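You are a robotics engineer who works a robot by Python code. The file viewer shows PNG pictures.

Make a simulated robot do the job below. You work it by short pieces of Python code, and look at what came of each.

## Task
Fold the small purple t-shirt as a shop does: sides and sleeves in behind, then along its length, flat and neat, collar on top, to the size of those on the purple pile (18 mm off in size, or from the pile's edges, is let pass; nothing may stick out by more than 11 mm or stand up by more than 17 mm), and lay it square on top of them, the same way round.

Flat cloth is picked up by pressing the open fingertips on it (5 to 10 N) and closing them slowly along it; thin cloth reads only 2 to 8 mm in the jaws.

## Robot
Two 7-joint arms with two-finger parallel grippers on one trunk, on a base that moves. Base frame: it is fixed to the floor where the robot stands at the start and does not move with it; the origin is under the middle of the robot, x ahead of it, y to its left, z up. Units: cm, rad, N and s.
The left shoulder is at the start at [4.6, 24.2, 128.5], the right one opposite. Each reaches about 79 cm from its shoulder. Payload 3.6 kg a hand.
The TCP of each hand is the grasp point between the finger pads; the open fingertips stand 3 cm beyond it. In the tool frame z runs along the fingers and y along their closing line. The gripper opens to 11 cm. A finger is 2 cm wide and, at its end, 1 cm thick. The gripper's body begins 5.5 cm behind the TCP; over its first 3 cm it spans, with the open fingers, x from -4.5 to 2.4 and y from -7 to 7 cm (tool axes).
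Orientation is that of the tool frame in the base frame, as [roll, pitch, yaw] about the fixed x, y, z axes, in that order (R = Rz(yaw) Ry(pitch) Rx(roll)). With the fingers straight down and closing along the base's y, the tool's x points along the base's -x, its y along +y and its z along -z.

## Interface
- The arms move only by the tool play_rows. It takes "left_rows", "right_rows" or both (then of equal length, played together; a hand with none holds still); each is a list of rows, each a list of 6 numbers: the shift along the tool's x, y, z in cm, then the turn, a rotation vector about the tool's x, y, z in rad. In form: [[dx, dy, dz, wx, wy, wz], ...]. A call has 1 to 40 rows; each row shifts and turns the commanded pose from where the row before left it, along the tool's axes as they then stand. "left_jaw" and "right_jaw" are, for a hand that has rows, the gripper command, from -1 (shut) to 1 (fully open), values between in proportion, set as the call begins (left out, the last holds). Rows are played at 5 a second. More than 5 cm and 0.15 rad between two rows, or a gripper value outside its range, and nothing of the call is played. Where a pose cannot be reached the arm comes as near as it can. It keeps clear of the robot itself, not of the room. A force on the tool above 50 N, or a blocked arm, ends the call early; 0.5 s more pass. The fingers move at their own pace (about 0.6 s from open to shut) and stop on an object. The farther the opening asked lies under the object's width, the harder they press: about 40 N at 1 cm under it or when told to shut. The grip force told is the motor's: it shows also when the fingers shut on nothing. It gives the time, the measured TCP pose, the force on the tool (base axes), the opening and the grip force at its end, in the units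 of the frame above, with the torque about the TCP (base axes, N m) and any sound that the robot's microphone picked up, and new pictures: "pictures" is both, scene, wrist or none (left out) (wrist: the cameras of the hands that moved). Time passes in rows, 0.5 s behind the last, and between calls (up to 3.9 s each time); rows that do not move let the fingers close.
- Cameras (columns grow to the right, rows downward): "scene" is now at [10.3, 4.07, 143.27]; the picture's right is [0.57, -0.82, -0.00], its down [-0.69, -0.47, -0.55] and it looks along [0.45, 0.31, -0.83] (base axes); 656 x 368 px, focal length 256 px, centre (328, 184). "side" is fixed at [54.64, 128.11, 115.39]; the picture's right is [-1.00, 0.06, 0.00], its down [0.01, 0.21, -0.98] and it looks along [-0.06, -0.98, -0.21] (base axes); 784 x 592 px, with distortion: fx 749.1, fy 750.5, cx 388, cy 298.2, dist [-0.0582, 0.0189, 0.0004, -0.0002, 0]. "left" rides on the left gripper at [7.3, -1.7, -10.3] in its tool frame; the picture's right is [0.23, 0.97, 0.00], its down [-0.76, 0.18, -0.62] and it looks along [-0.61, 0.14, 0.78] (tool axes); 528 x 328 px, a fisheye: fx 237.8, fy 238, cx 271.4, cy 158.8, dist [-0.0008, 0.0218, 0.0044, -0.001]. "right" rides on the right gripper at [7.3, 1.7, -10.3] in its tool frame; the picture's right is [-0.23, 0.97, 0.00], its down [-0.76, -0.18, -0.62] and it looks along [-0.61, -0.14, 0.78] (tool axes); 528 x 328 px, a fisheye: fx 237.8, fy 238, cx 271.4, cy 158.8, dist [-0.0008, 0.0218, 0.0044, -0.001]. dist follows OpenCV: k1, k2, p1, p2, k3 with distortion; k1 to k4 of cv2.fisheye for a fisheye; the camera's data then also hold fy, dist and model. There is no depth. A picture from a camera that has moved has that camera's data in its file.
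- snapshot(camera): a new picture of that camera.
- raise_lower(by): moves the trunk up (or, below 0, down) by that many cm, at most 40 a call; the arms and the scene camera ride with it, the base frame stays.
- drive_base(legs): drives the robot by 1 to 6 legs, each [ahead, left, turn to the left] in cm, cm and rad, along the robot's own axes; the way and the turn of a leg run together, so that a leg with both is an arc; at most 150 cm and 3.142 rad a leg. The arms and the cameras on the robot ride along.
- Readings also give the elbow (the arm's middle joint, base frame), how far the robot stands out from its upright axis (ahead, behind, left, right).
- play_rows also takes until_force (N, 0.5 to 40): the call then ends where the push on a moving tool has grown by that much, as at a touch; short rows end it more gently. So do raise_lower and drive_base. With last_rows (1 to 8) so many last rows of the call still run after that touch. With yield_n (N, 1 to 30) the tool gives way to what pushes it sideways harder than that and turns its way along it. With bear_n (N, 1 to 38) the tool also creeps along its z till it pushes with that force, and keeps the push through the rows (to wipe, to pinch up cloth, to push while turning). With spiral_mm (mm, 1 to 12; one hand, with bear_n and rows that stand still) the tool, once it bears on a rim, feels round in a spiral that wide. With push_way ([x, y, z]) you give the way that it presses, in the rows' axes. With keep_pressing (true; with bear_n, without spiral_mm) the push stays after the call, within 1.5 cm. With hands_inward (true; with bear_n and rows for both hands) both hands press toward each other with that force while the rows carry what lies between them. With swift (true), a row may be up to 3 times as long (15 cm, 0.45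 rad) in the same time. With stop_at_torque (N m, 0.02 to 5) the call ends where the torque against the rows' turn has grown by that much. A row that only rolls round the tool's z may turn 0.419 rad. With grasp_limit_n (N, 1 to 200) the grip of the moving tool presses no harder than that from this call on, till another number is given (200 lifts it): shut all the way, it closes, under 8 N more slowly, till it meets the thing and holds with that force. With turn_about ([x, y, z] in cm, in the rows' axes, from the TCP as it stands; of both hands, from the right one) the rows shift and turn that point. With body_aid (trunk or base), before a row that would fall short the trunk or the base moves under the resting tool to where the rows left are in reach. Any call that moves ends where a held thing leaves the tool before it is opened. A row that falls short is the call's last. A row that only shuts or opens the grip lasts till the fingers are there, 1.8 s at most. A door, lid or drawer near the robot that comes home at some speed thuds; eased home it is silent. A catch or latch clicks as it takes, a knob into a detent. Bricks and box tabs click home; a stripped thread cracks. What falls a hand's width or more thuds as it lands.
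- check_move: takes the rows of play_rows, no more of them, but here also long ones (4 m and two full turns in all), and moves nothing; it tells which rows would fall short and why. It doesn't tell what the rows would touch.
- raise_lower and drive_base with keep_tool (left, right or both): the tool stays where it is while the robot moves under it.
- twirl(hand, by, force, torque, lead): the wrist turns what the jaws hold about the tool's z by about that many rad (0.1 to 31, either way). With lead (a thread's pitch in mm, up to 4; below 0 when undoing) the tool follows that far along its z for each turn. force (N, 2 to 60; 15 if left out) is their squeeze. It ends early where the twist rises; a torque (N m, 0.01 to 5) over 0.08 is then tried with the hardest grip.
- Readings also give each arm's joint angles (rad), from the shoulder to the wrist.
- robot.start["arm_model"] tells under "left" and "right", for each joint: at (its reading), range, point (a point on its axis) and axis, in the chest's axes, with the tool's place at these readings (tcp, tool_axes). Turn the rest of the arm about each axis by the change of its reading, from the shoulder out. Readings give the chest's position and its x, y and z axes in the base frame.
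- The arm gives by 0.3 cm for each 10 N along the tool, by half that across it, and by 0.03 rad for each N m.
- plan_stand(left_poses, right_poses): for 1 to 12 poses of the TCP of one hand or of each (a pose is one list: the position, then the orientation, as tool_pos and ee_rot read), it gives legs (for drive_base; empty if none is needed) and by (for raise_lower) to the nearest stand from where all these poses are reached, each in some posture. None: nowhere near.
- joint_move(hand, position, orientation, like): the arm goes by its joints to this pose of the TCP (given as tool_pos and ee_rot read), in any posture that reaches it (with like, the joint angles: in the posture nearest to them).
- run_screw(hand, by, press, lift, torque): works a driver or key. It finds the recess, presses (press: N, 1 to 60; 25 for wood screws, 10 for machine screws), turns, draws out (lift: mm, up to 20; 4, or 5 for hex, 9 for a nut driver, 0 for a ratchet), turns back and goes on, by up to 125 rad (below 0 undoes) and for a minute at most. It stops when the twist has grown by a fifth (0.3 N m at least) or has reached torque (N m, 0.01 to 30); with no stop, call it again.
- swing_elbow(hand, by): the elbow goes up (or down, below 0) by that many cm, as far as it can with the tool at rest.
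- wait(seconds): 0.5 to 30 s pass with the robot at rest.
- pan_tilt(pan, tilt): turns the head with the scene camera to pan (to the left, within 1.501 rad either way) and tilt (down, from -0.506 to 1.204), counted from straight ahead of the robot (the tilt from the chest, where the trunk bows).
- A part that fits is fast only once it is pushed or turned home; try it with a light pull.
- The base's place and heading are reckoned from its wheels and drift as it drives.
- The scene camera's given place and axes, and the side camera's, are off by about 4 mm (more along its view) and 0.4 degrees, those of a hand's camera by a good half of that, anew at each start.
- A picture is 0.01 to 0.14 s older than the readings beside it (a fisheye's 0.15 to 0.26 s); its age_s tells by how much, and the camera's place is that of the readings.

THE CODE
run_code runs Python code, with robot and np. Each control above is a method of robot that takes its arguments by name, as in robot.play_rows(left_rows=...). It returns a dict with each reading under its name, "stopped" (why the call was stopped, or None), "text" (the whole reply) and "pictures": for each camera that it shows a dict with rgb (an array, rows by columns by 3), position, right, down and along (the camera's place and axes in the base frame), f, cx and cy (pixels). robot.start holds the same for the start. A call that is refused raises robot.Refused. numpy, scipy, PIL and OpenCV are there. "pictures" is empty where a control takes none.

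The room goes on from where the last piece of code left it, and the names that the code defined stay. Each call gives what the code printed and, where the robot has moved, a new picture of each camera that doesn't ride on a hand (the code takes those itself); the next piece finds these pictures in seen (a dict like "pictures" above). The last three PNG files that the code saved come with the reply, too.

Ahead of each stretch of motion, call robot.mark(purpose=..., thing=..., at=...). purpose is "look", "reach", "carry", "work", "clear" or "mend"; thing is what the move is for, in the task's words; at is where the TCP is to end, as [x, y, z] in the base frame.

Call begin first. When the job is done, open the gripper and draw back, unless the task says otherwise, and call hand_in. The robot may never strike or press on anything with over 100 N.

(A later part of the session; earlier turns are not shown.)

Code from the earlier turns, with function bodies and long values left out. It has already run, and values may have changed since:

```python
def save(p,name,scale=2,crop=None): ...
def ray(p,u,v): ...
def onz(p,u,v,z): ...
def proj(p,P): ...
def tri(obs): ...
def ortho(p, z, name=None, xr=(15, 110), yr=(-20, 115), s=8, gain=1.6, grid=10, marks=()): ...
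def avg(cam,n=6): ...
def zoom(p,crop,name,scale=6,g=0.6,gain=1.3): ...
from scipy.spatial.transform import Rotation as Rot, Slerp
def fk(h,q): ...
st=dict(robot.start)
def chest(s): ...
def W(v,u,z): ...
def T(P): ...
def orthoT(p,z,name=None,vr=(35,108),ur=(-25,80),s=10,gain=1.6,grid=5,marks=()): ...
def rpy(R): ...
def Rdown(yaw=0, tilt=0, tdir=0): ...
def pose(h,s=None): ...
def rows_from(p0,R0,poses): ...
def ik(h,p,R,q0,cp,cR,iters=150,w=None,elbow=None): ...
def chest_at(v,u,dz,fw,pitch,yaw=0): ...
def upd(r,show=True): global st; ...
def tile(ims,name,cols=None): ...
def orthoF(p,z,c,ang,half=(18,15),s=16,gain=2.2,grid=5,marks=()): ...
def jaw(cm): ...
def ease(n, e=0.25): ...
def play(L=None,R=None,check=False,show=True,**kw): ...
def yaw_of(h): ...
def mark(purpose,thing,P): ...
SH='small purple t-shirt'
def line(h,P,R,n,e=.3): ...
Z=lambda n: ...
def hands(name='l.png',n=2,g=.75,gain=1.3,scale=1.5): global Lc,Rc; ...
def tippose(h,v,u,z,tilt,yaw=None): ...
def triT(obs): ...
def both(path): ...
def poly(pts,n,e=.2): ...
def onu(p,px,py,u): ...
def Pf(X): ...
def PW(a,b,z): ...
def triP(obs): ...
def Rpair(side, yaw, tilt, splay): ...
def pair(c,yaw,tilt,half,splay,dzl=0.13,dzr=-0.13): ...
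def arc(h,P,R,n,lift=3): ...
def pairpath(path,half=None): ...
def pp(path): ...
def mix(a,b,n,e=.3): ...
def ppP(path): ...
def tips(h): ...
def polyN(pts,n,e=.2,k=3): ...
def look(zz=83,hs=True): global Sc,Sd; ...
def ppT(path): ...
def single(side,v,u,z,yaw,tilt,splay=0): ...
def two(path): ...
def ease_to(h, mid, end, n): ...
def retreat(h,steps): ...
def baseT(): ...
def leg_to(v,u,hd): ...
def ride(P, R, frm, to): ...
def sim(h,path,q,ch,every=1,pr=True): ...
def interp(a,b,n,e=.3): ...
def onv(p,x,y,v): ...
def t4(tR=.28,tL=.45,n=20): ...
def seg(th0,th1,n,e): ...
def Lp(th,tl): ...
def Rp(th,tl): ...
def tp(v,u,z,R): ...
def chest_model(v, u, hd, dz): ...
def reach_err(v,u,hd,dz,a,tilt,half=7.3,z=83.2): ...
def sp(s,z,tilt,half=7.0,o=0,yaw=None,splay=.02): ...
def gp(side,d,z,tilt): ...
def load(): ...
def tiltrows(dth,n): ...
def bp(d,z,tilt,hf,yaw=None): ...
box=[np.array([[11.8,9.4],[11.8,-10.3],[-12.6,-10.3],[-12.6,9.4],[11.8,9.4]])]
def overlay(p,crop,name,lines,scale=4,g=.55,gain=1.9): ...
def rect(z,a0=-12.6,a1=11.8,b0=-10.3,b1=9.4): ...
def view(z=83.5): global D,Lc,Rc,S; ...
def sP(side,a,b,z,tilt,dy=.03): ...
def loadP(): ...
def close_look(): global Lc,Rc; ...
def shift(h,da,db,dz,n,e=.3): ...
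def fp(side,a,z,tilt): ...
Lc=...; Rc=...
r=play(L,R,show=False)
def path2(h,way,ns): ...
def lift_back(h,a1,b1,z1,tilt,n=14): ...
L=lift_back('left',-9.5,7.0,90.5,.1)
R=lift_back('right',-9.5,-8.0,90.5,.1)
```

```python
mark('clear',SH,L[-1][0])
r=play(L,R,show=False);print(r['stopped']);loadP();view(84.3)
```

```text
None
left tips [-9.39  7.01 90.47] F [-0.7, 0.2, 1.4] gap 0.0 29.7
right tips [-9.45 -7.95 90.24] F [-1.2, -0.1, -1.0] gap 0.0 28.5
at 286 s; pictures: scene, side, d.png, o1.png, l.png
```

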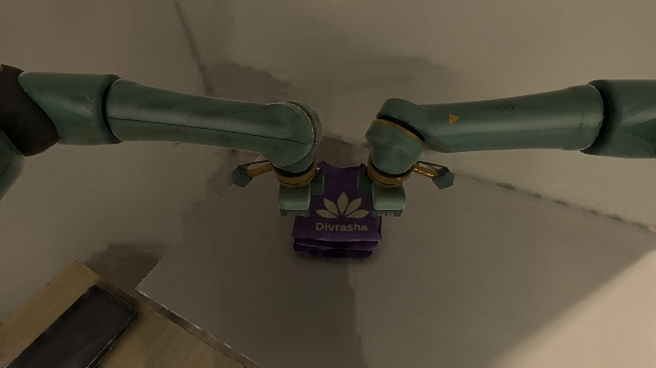

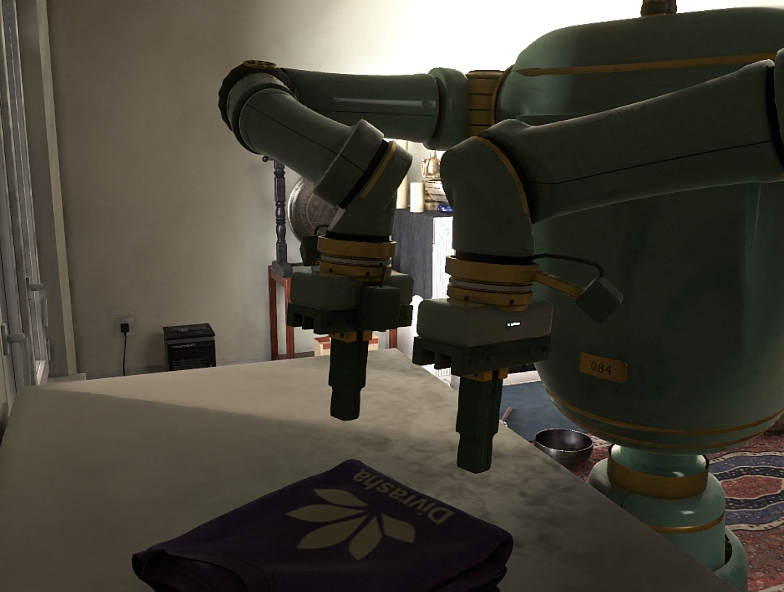

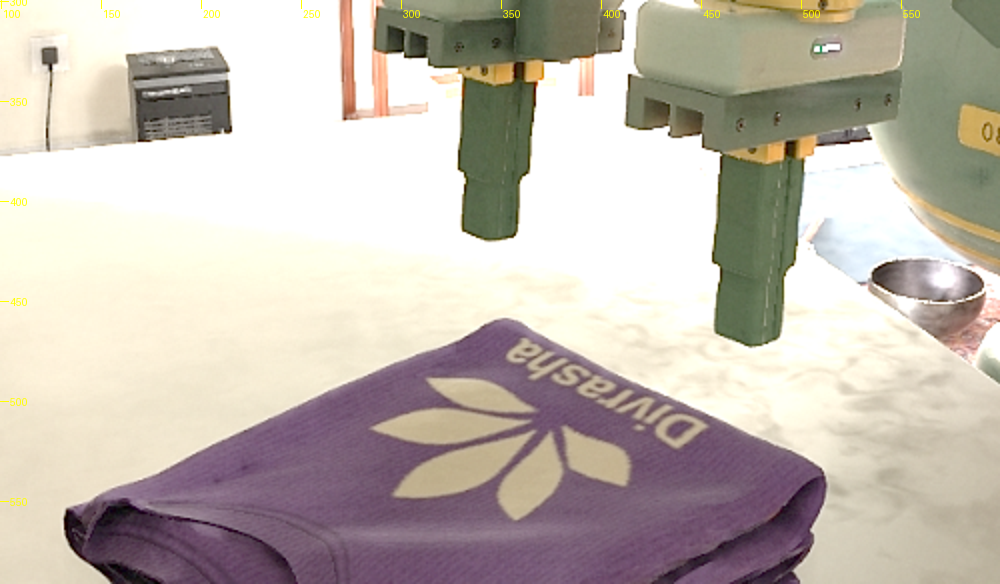

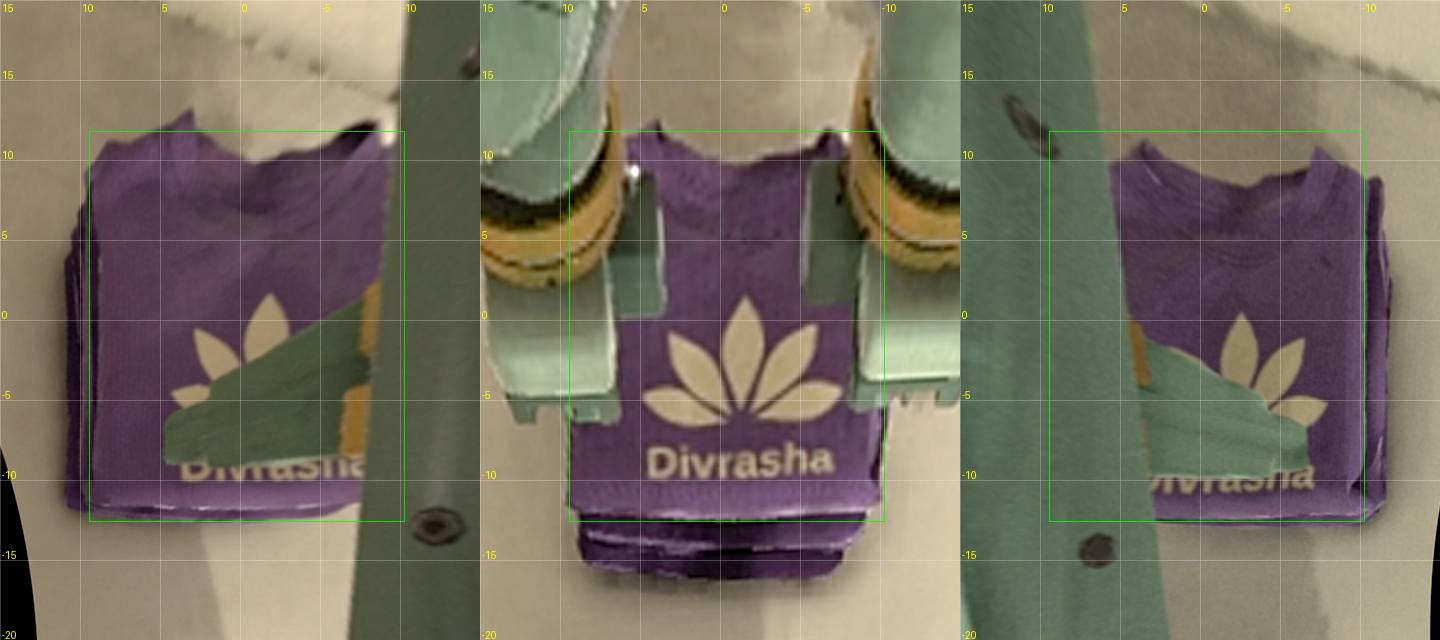

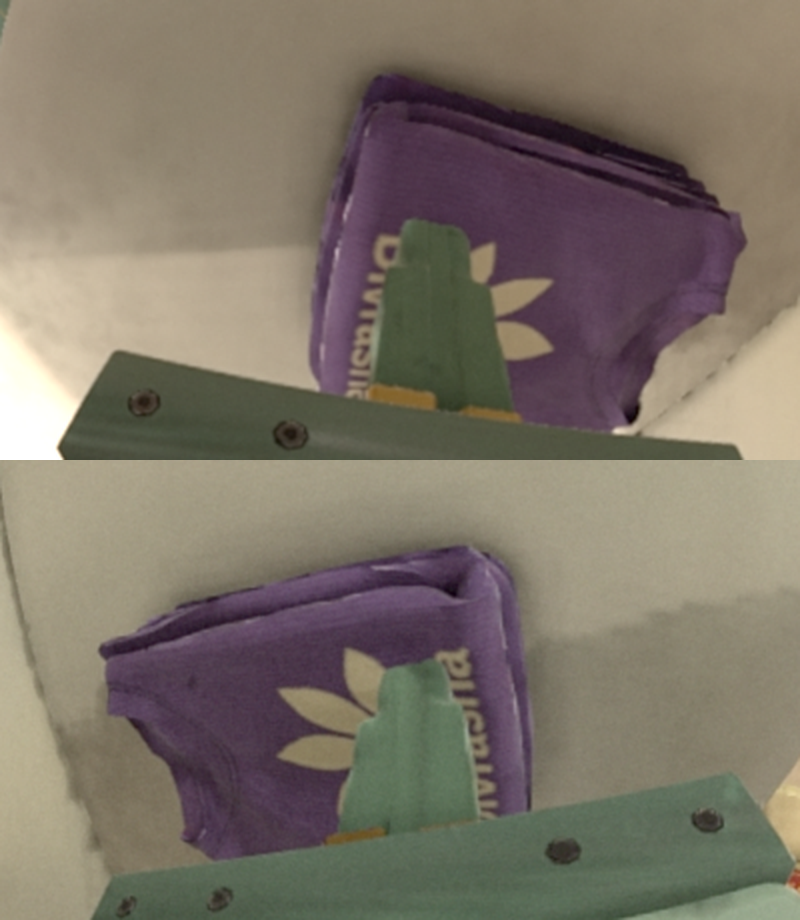

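```python
Lc=avg('left',10);Rc=avg('right',10);D=avg('side',10);S=avg('scene',10)
zoom(Lc,(200,20,450,230),'a.png',5,g=.7,gain=2.0);zoom(Rc,(90,30,340,220),'b.png',5,g=.7,gain=2.2)
zoom(D,(120,440,530,592),'c.png',4,g=.55,gain=2.3)
```

```text
at 286 s; pictures: a.png, b.png, c.png
```

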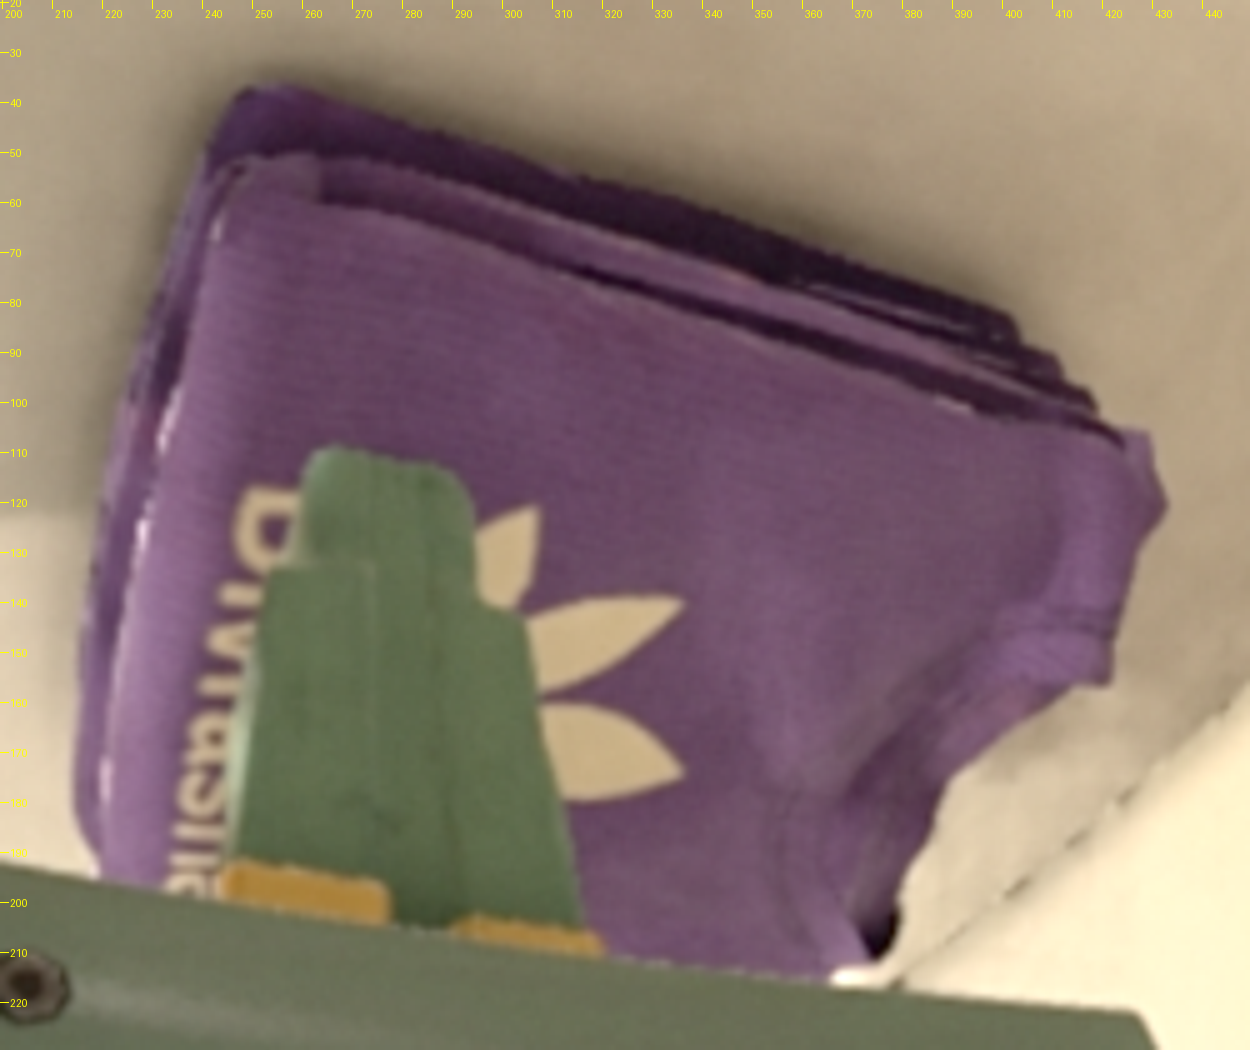

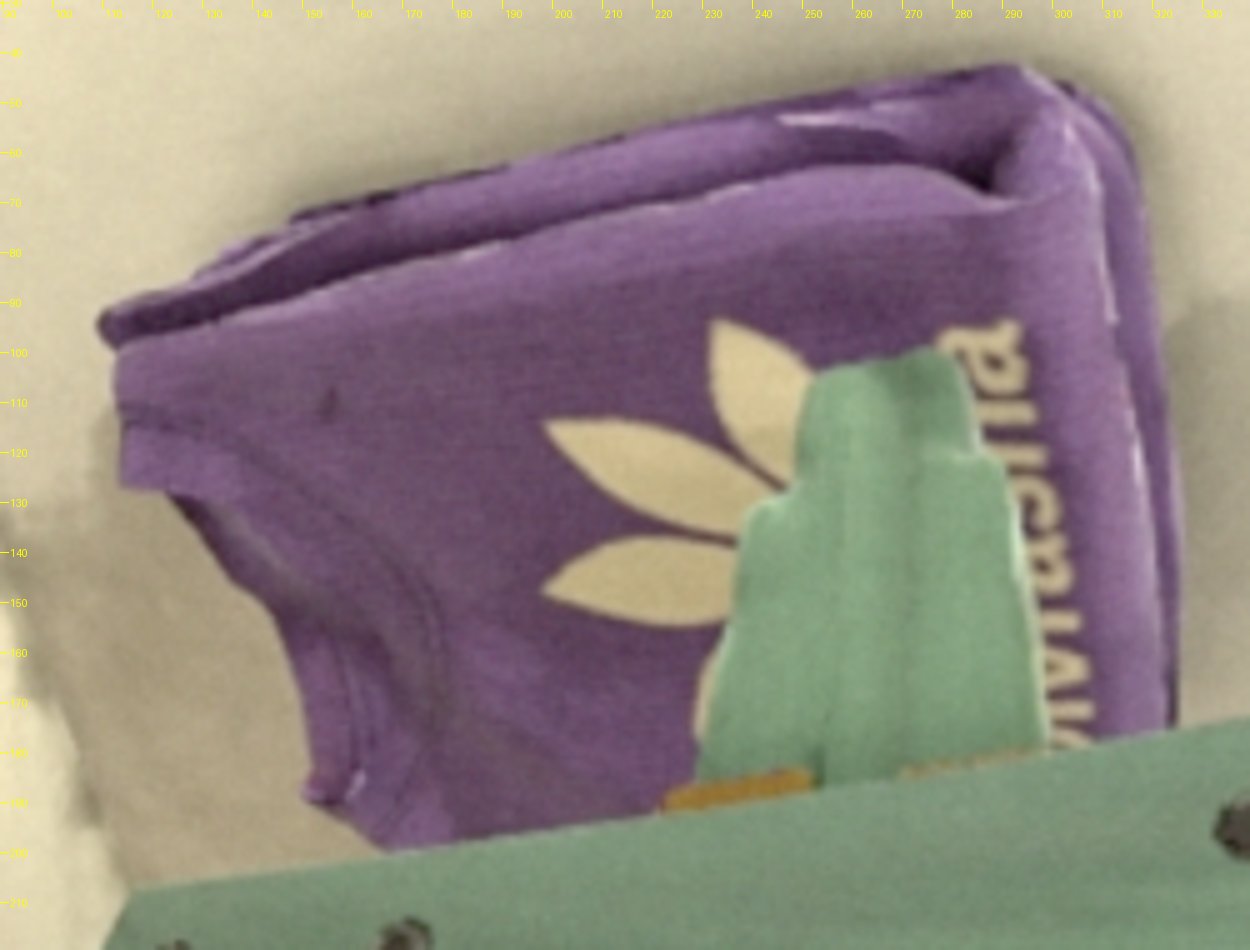

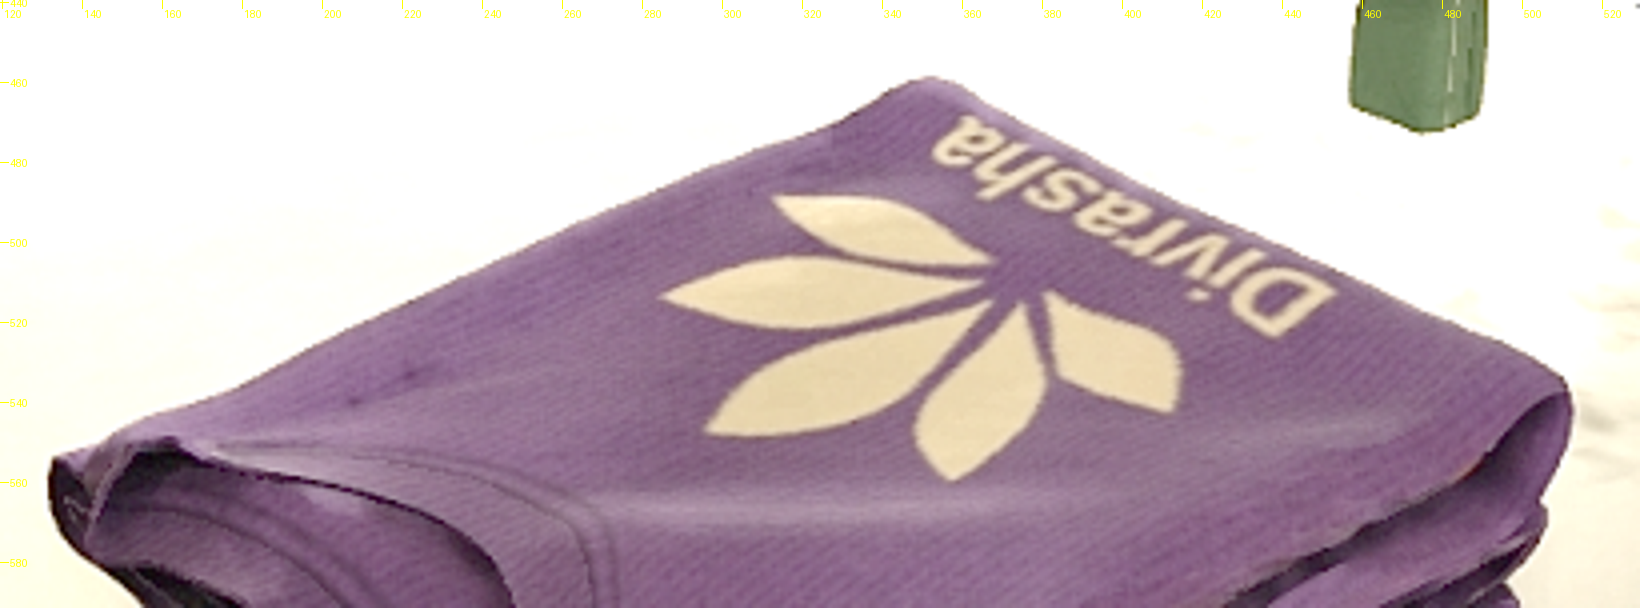

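```python
T={'mid petal tip':[(Lc,336.5,174),(Rc,198,147.5),(D,295.5,547.5)],
'left2 petal':[(Lc,336.5,140),(D,357.5,559.5)],
'left1 petal':[(Lc,307,120.5),(D,412.5,542.5)],
'right2 petal':[(Rc,198.5,114),(D,284,513.5)],
'right1 petal':[(Rc,232.5,93.5),(D,312,488.5)],
'D bottom':[(Lc,249,117),(D,453.5,513)],
'a bottom':[(Rc,293.5,94),(D,360,468.5)],
'left fold top':[(Lc,247,58),(D,509,537)],
'right fold top':[(Rc,300,66),(D,352,459)],
'left neck tip':[(Lc,421.5,156),(Rc,151,188.5)],
'right neck tip':[(Rc,113.5,126.5),(D,141,573)],
'right neck tip2':[(Rc,113.5,126.5),(D,152,552)],
'right collar top':[(Rc,123,128),(D,162,552),(Lc,373,211)],
}
for k,v in T.items():
    print(k,triP(v))
```

```text
mid petal tip (array([ 1.39, -2.11, 84.  ]), [0.51, 0.57, 0.24])
left2 petal (array([-0.57,  2.9 , 84.54]), [0.08, 0.08])
left1 petal (array([-4.71,  4.62, 84.99]), [0.11, 0.11])
right2 petal (array([-1.04, -6.71, 84.43]), [0.23, 0.23])
right1 petal (array([-5.2 , -8.26, 84.77]), [0.19, 0.19])
D bottom (array([-10.09,   4.05,  85.26]), [0.11, 0.11])
a bottom (array([-10.43,  -7.64,  85.29]), [0.24, 0.24])
left fold top (array([-11.28,   8.98,  84.62]), [0.21, 0.21])
right fold top (array([-11.34,  -9.89,  85.2 ]), [0.18, 0.18])
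left neck tip (array([11.76,  3.55, 84.57]), [0.63, 0.63])
right neck tip (array([11.62, -7.2 , 83.94]), [0.25, 0.25])
right neck tip2 (array([10.41, -7.65, 84.97]), [0.28, 0.28])
right collar top (array([ 9.89, -6.97, 85.02]), [0.85, 0.33, 0.58])
at 286 s; pictures: none, as the robot has not moved
```

```python
PL,RL=sP('left',-10.2,6.2,83.65,.05);PR,RR=sP('right',-10.3,-7.6,83.45,.05)
L=arc('left',PL,RL,9);R=arc('right',PR,RR,9)
L=line('left',PL,RL,9);R=line('right',PR,RR,9)
mark('work',SH,PL)
r=play(L,R,show=False);print(r['stopped']);loadP()
D=avg('side',6);zoom(D,(120,400,560,592),'c.png',3,g=.55,gain=2.3);close_look()
```

```text
None
left tips [-10.16   6.16  83.85] F [-0.9, 0.0, 1.9] gap 0.0 29.8
right tips [-10.25  -7.57  83.38] F [-1.2, -0.4, 0.3] gap 0.0 29.1
at 288 s; pictures: scene, side, c.png, a.png, b.png
```

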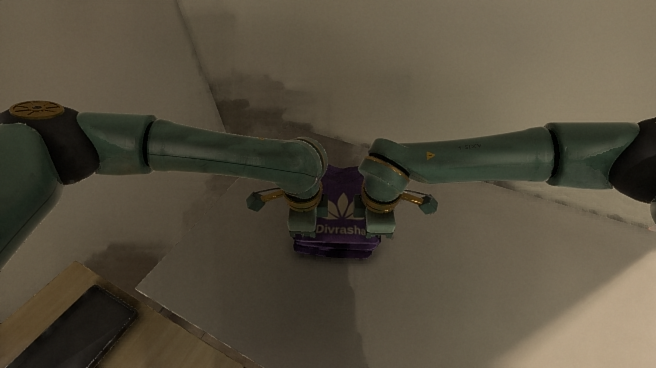

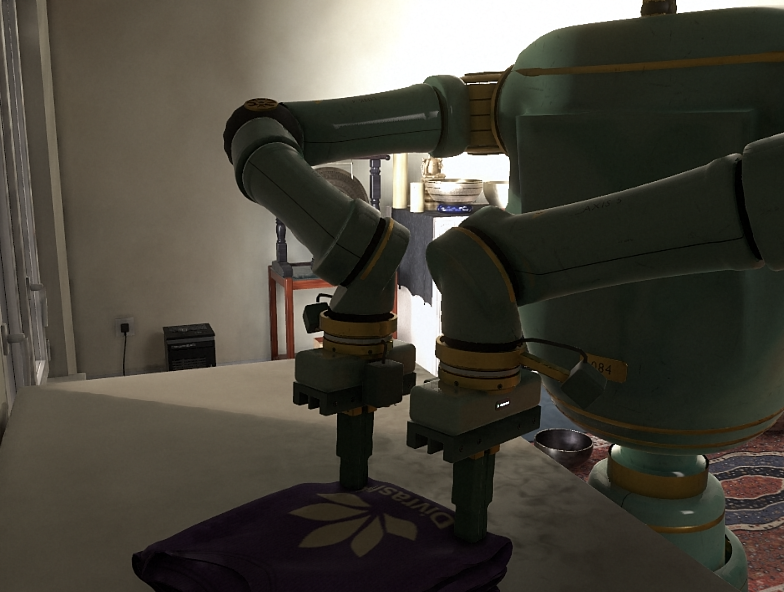

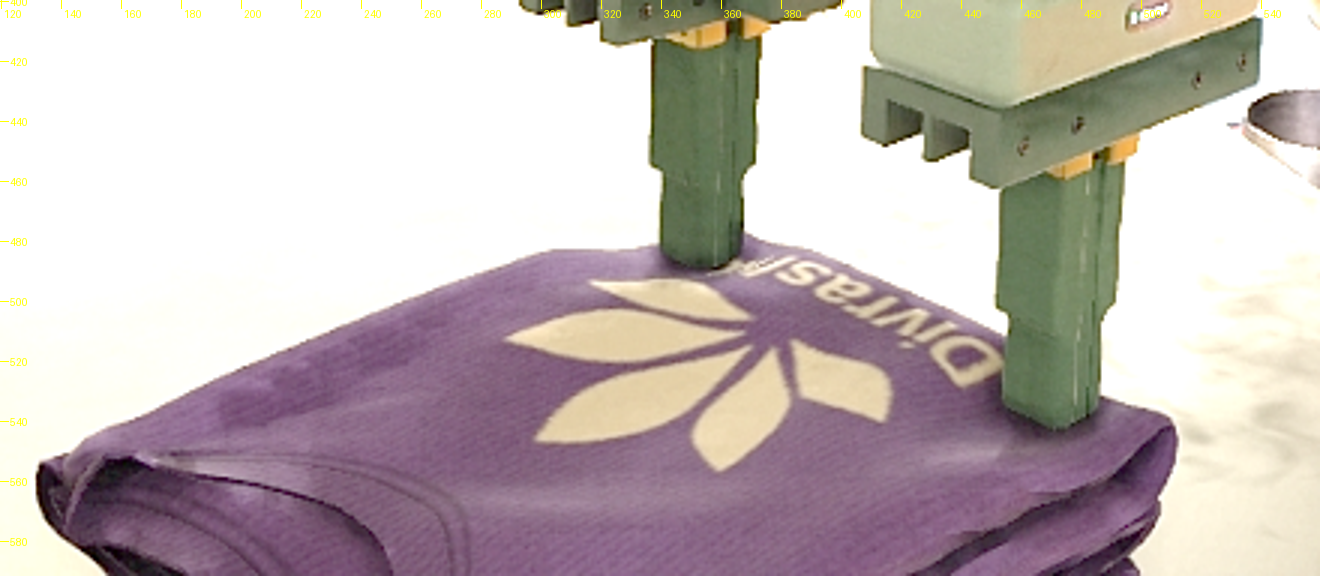

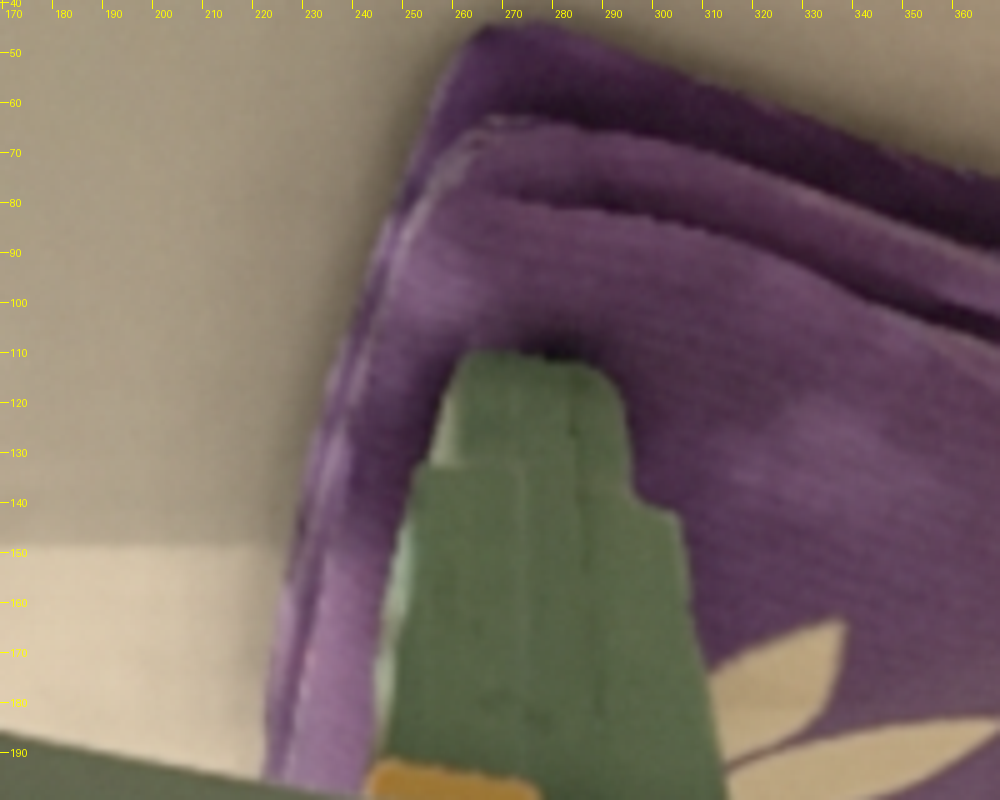

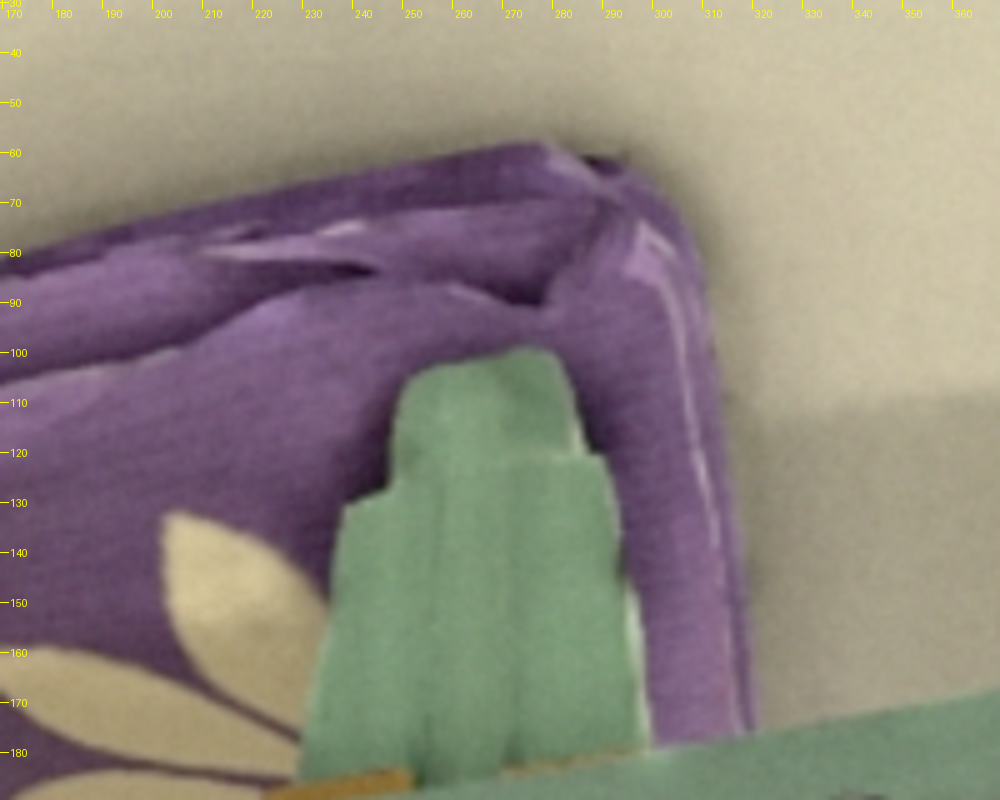

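```python
def dip_lift(h,dd,up,n1=4,n2=7):
    p,R=pose(h);out=[(p+np.array([0,0,-dd])*t,R) for t in ease(n1,.3)];q=out[-1][0];out.append((q,R))
    out+=[(q+np.array([0,0,up])*t,R) for t in ease(n2,.3)]
    return out
L=dip_lift('left',.7,7.5);R=dip_lift('right',.35,7.4)
mark('work',SH,L[-1][0])
r=play(L,R,show=False);print(r['stopped']);loadP()
Lc=avg('left',10);Rc=avg('right',10);D=avg('side',10);S=avg('scene',10)
zoom(Lc,(200,20,450,230),'a.png',5,g=.7,gain=2.0);zoom(Rc,(90,30,340,220),'b.png',5,g=.7,gain=2.2)
zoom(D,(120,440,530,592),'c.png',4,g=.55,gain=2.3)
```

```text
None
left tips [-10.13   6.21  90.61] F [-0.8, 0.3, 1.0] gap 0.0 29.9
right tips [-10.19  -7.62  90.39] F [-0.9, -0.4, -1.0] gap 0.0 28.1
at 291 s; pictures: scene, side, a.png, b.png, c.png
```

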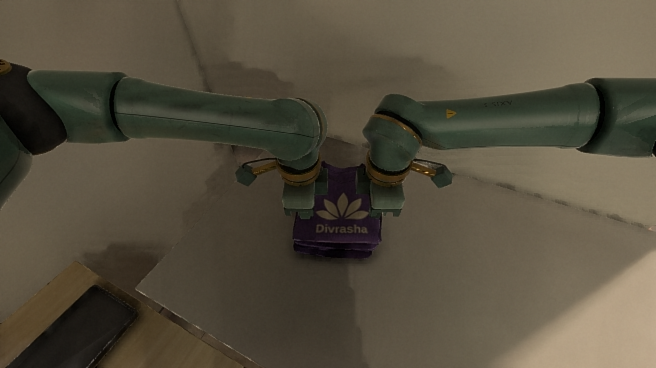

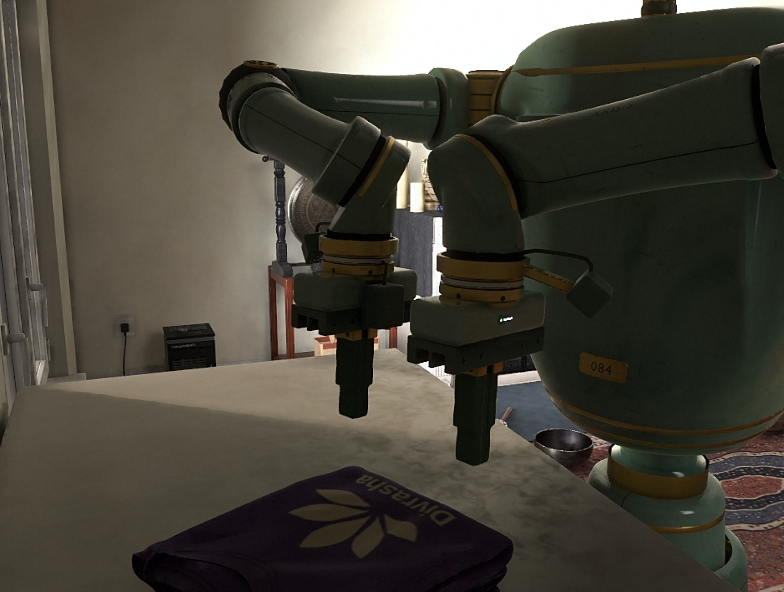

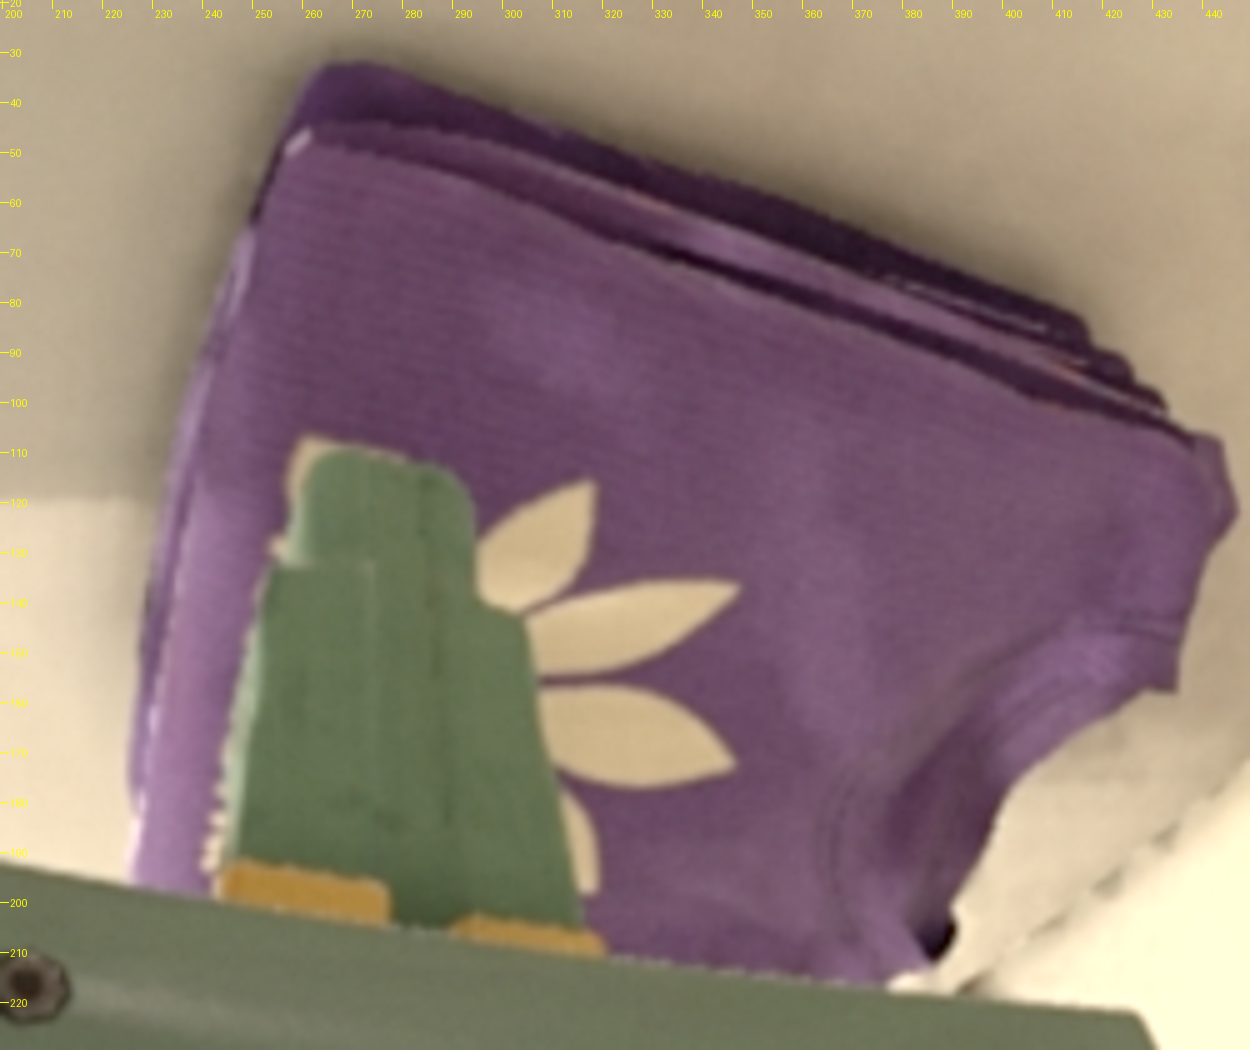

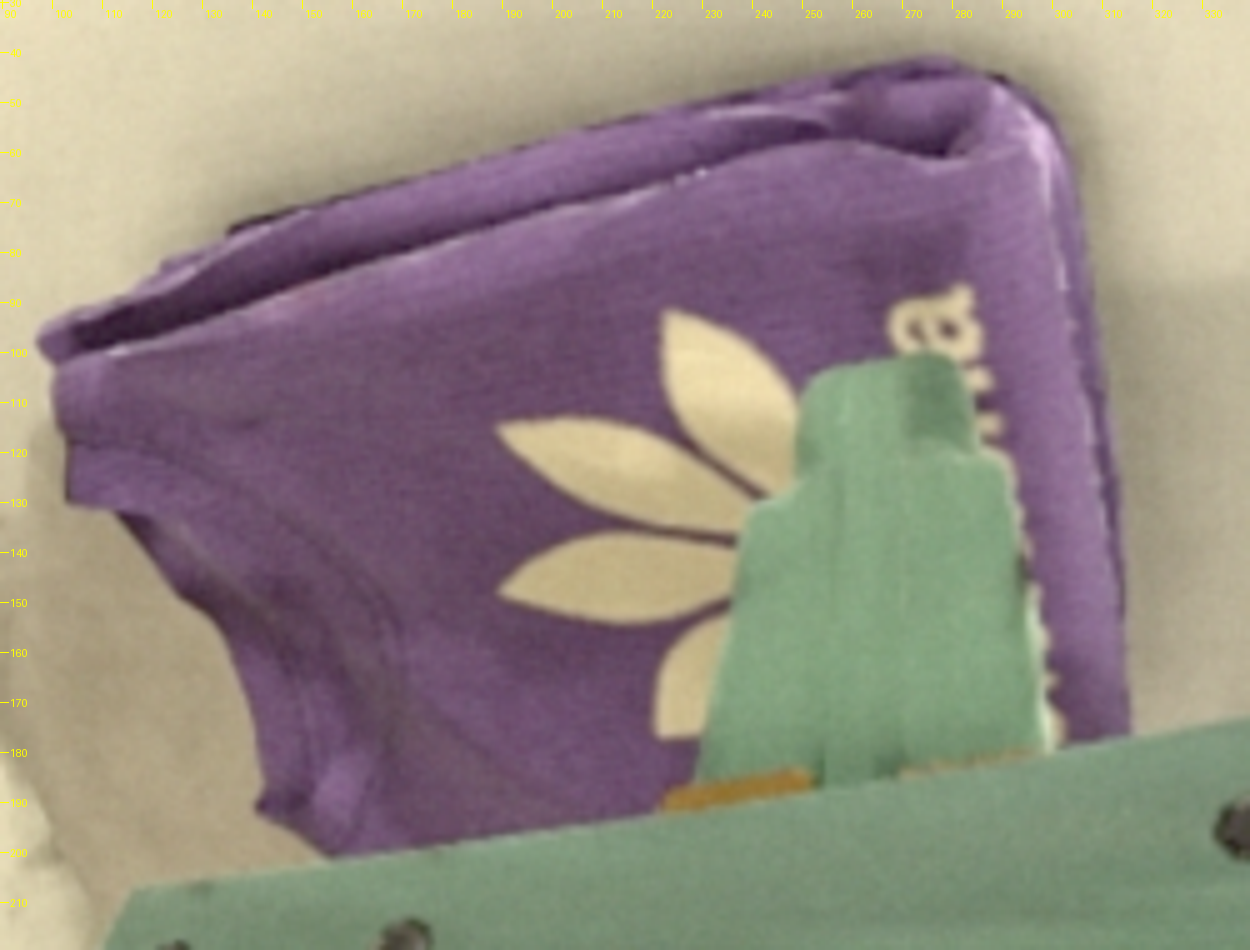

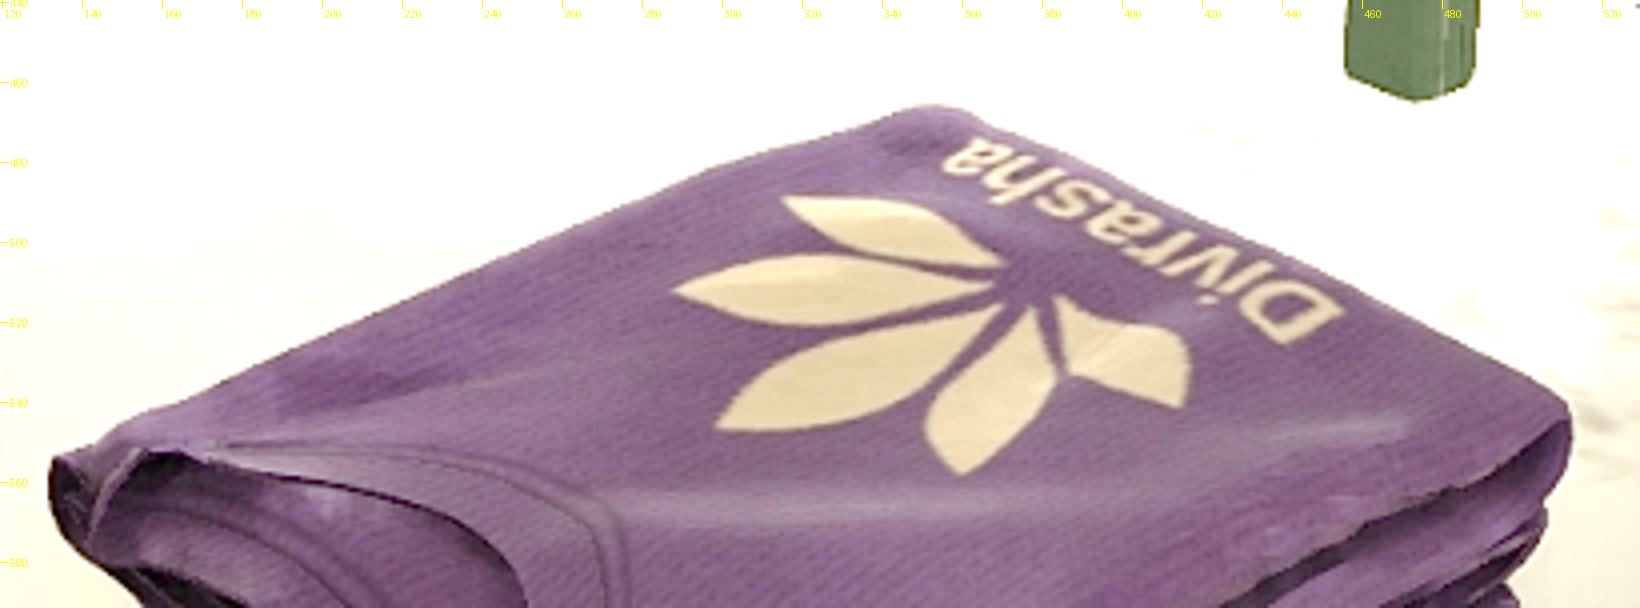

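```python
PL,RL=sP('left',-16,18,101,.05);PR,RR=sP('right',-16,-19,101,.05)
L=line('left',PL,RL,9);R=line('right',PR,RR,9)
play(L,R,check=True)
print({k:v for k,v in st.items() if 'elbow' in k or 'stand' in k or 'base' in k})
print(PL,PR)
```

```text
check: every row is in reach
{'left_elbow': [20.38, 89.9, 118.48], 'right_elbow': [64.11, 37.4, 118.9], 'stands out': [51.0, 30.0, 40.0, 41.0]}
[ 32.05487704  79.3596876  104.12625078] [ 55.89093147  51.06052667 103.86625078]
at 291 s; pictures: scene, side
```

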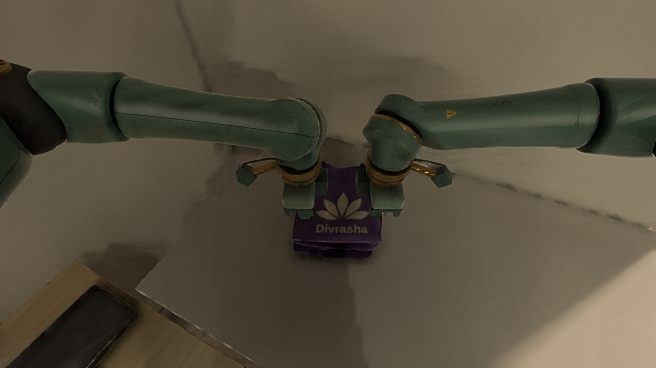

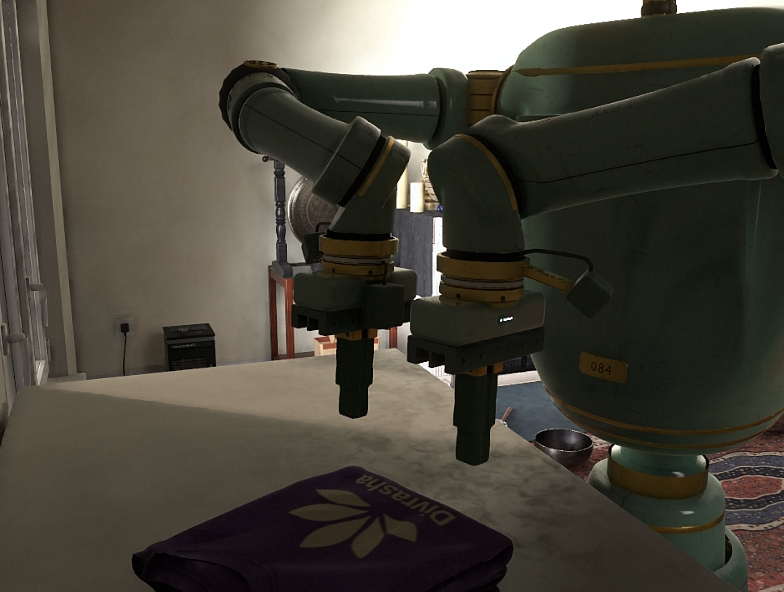

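```python
mark('clear',SH,PL)
r=play(L,R,show=False,left_jaw=1,right_jaw=1);print(r['stopped']);loadP()
Lc=avg('left',10);Rc=avg('right',10);D=avg('side',10);S=avg('scene',12)
tile([orthoF(p,84.3,(56,76),0.7,half=(20,15),gain=g,marks=box) for p,g in((Lc,2.2),(S,2.4),(Rc,2.2))],'o1.png')
zoom(S,(275,145,400,275),'s.png',8,g=.65,gain=2.4)
zoom(D,(120,440,530,592),'c.png',4,g=.55,gain=2.3)
```

```text
None
left tips [-16.08  18.02 101.1 ] F [-0.5, -0.2, 0.9] gap 10.97 0.1
right tips [-16.04 -18.99 100.86] F [-0.9, 0.2, -0.8] gap 10.97 0.0
at 293 s; pictures: scene, side, o1.png, s.png, c.png
```

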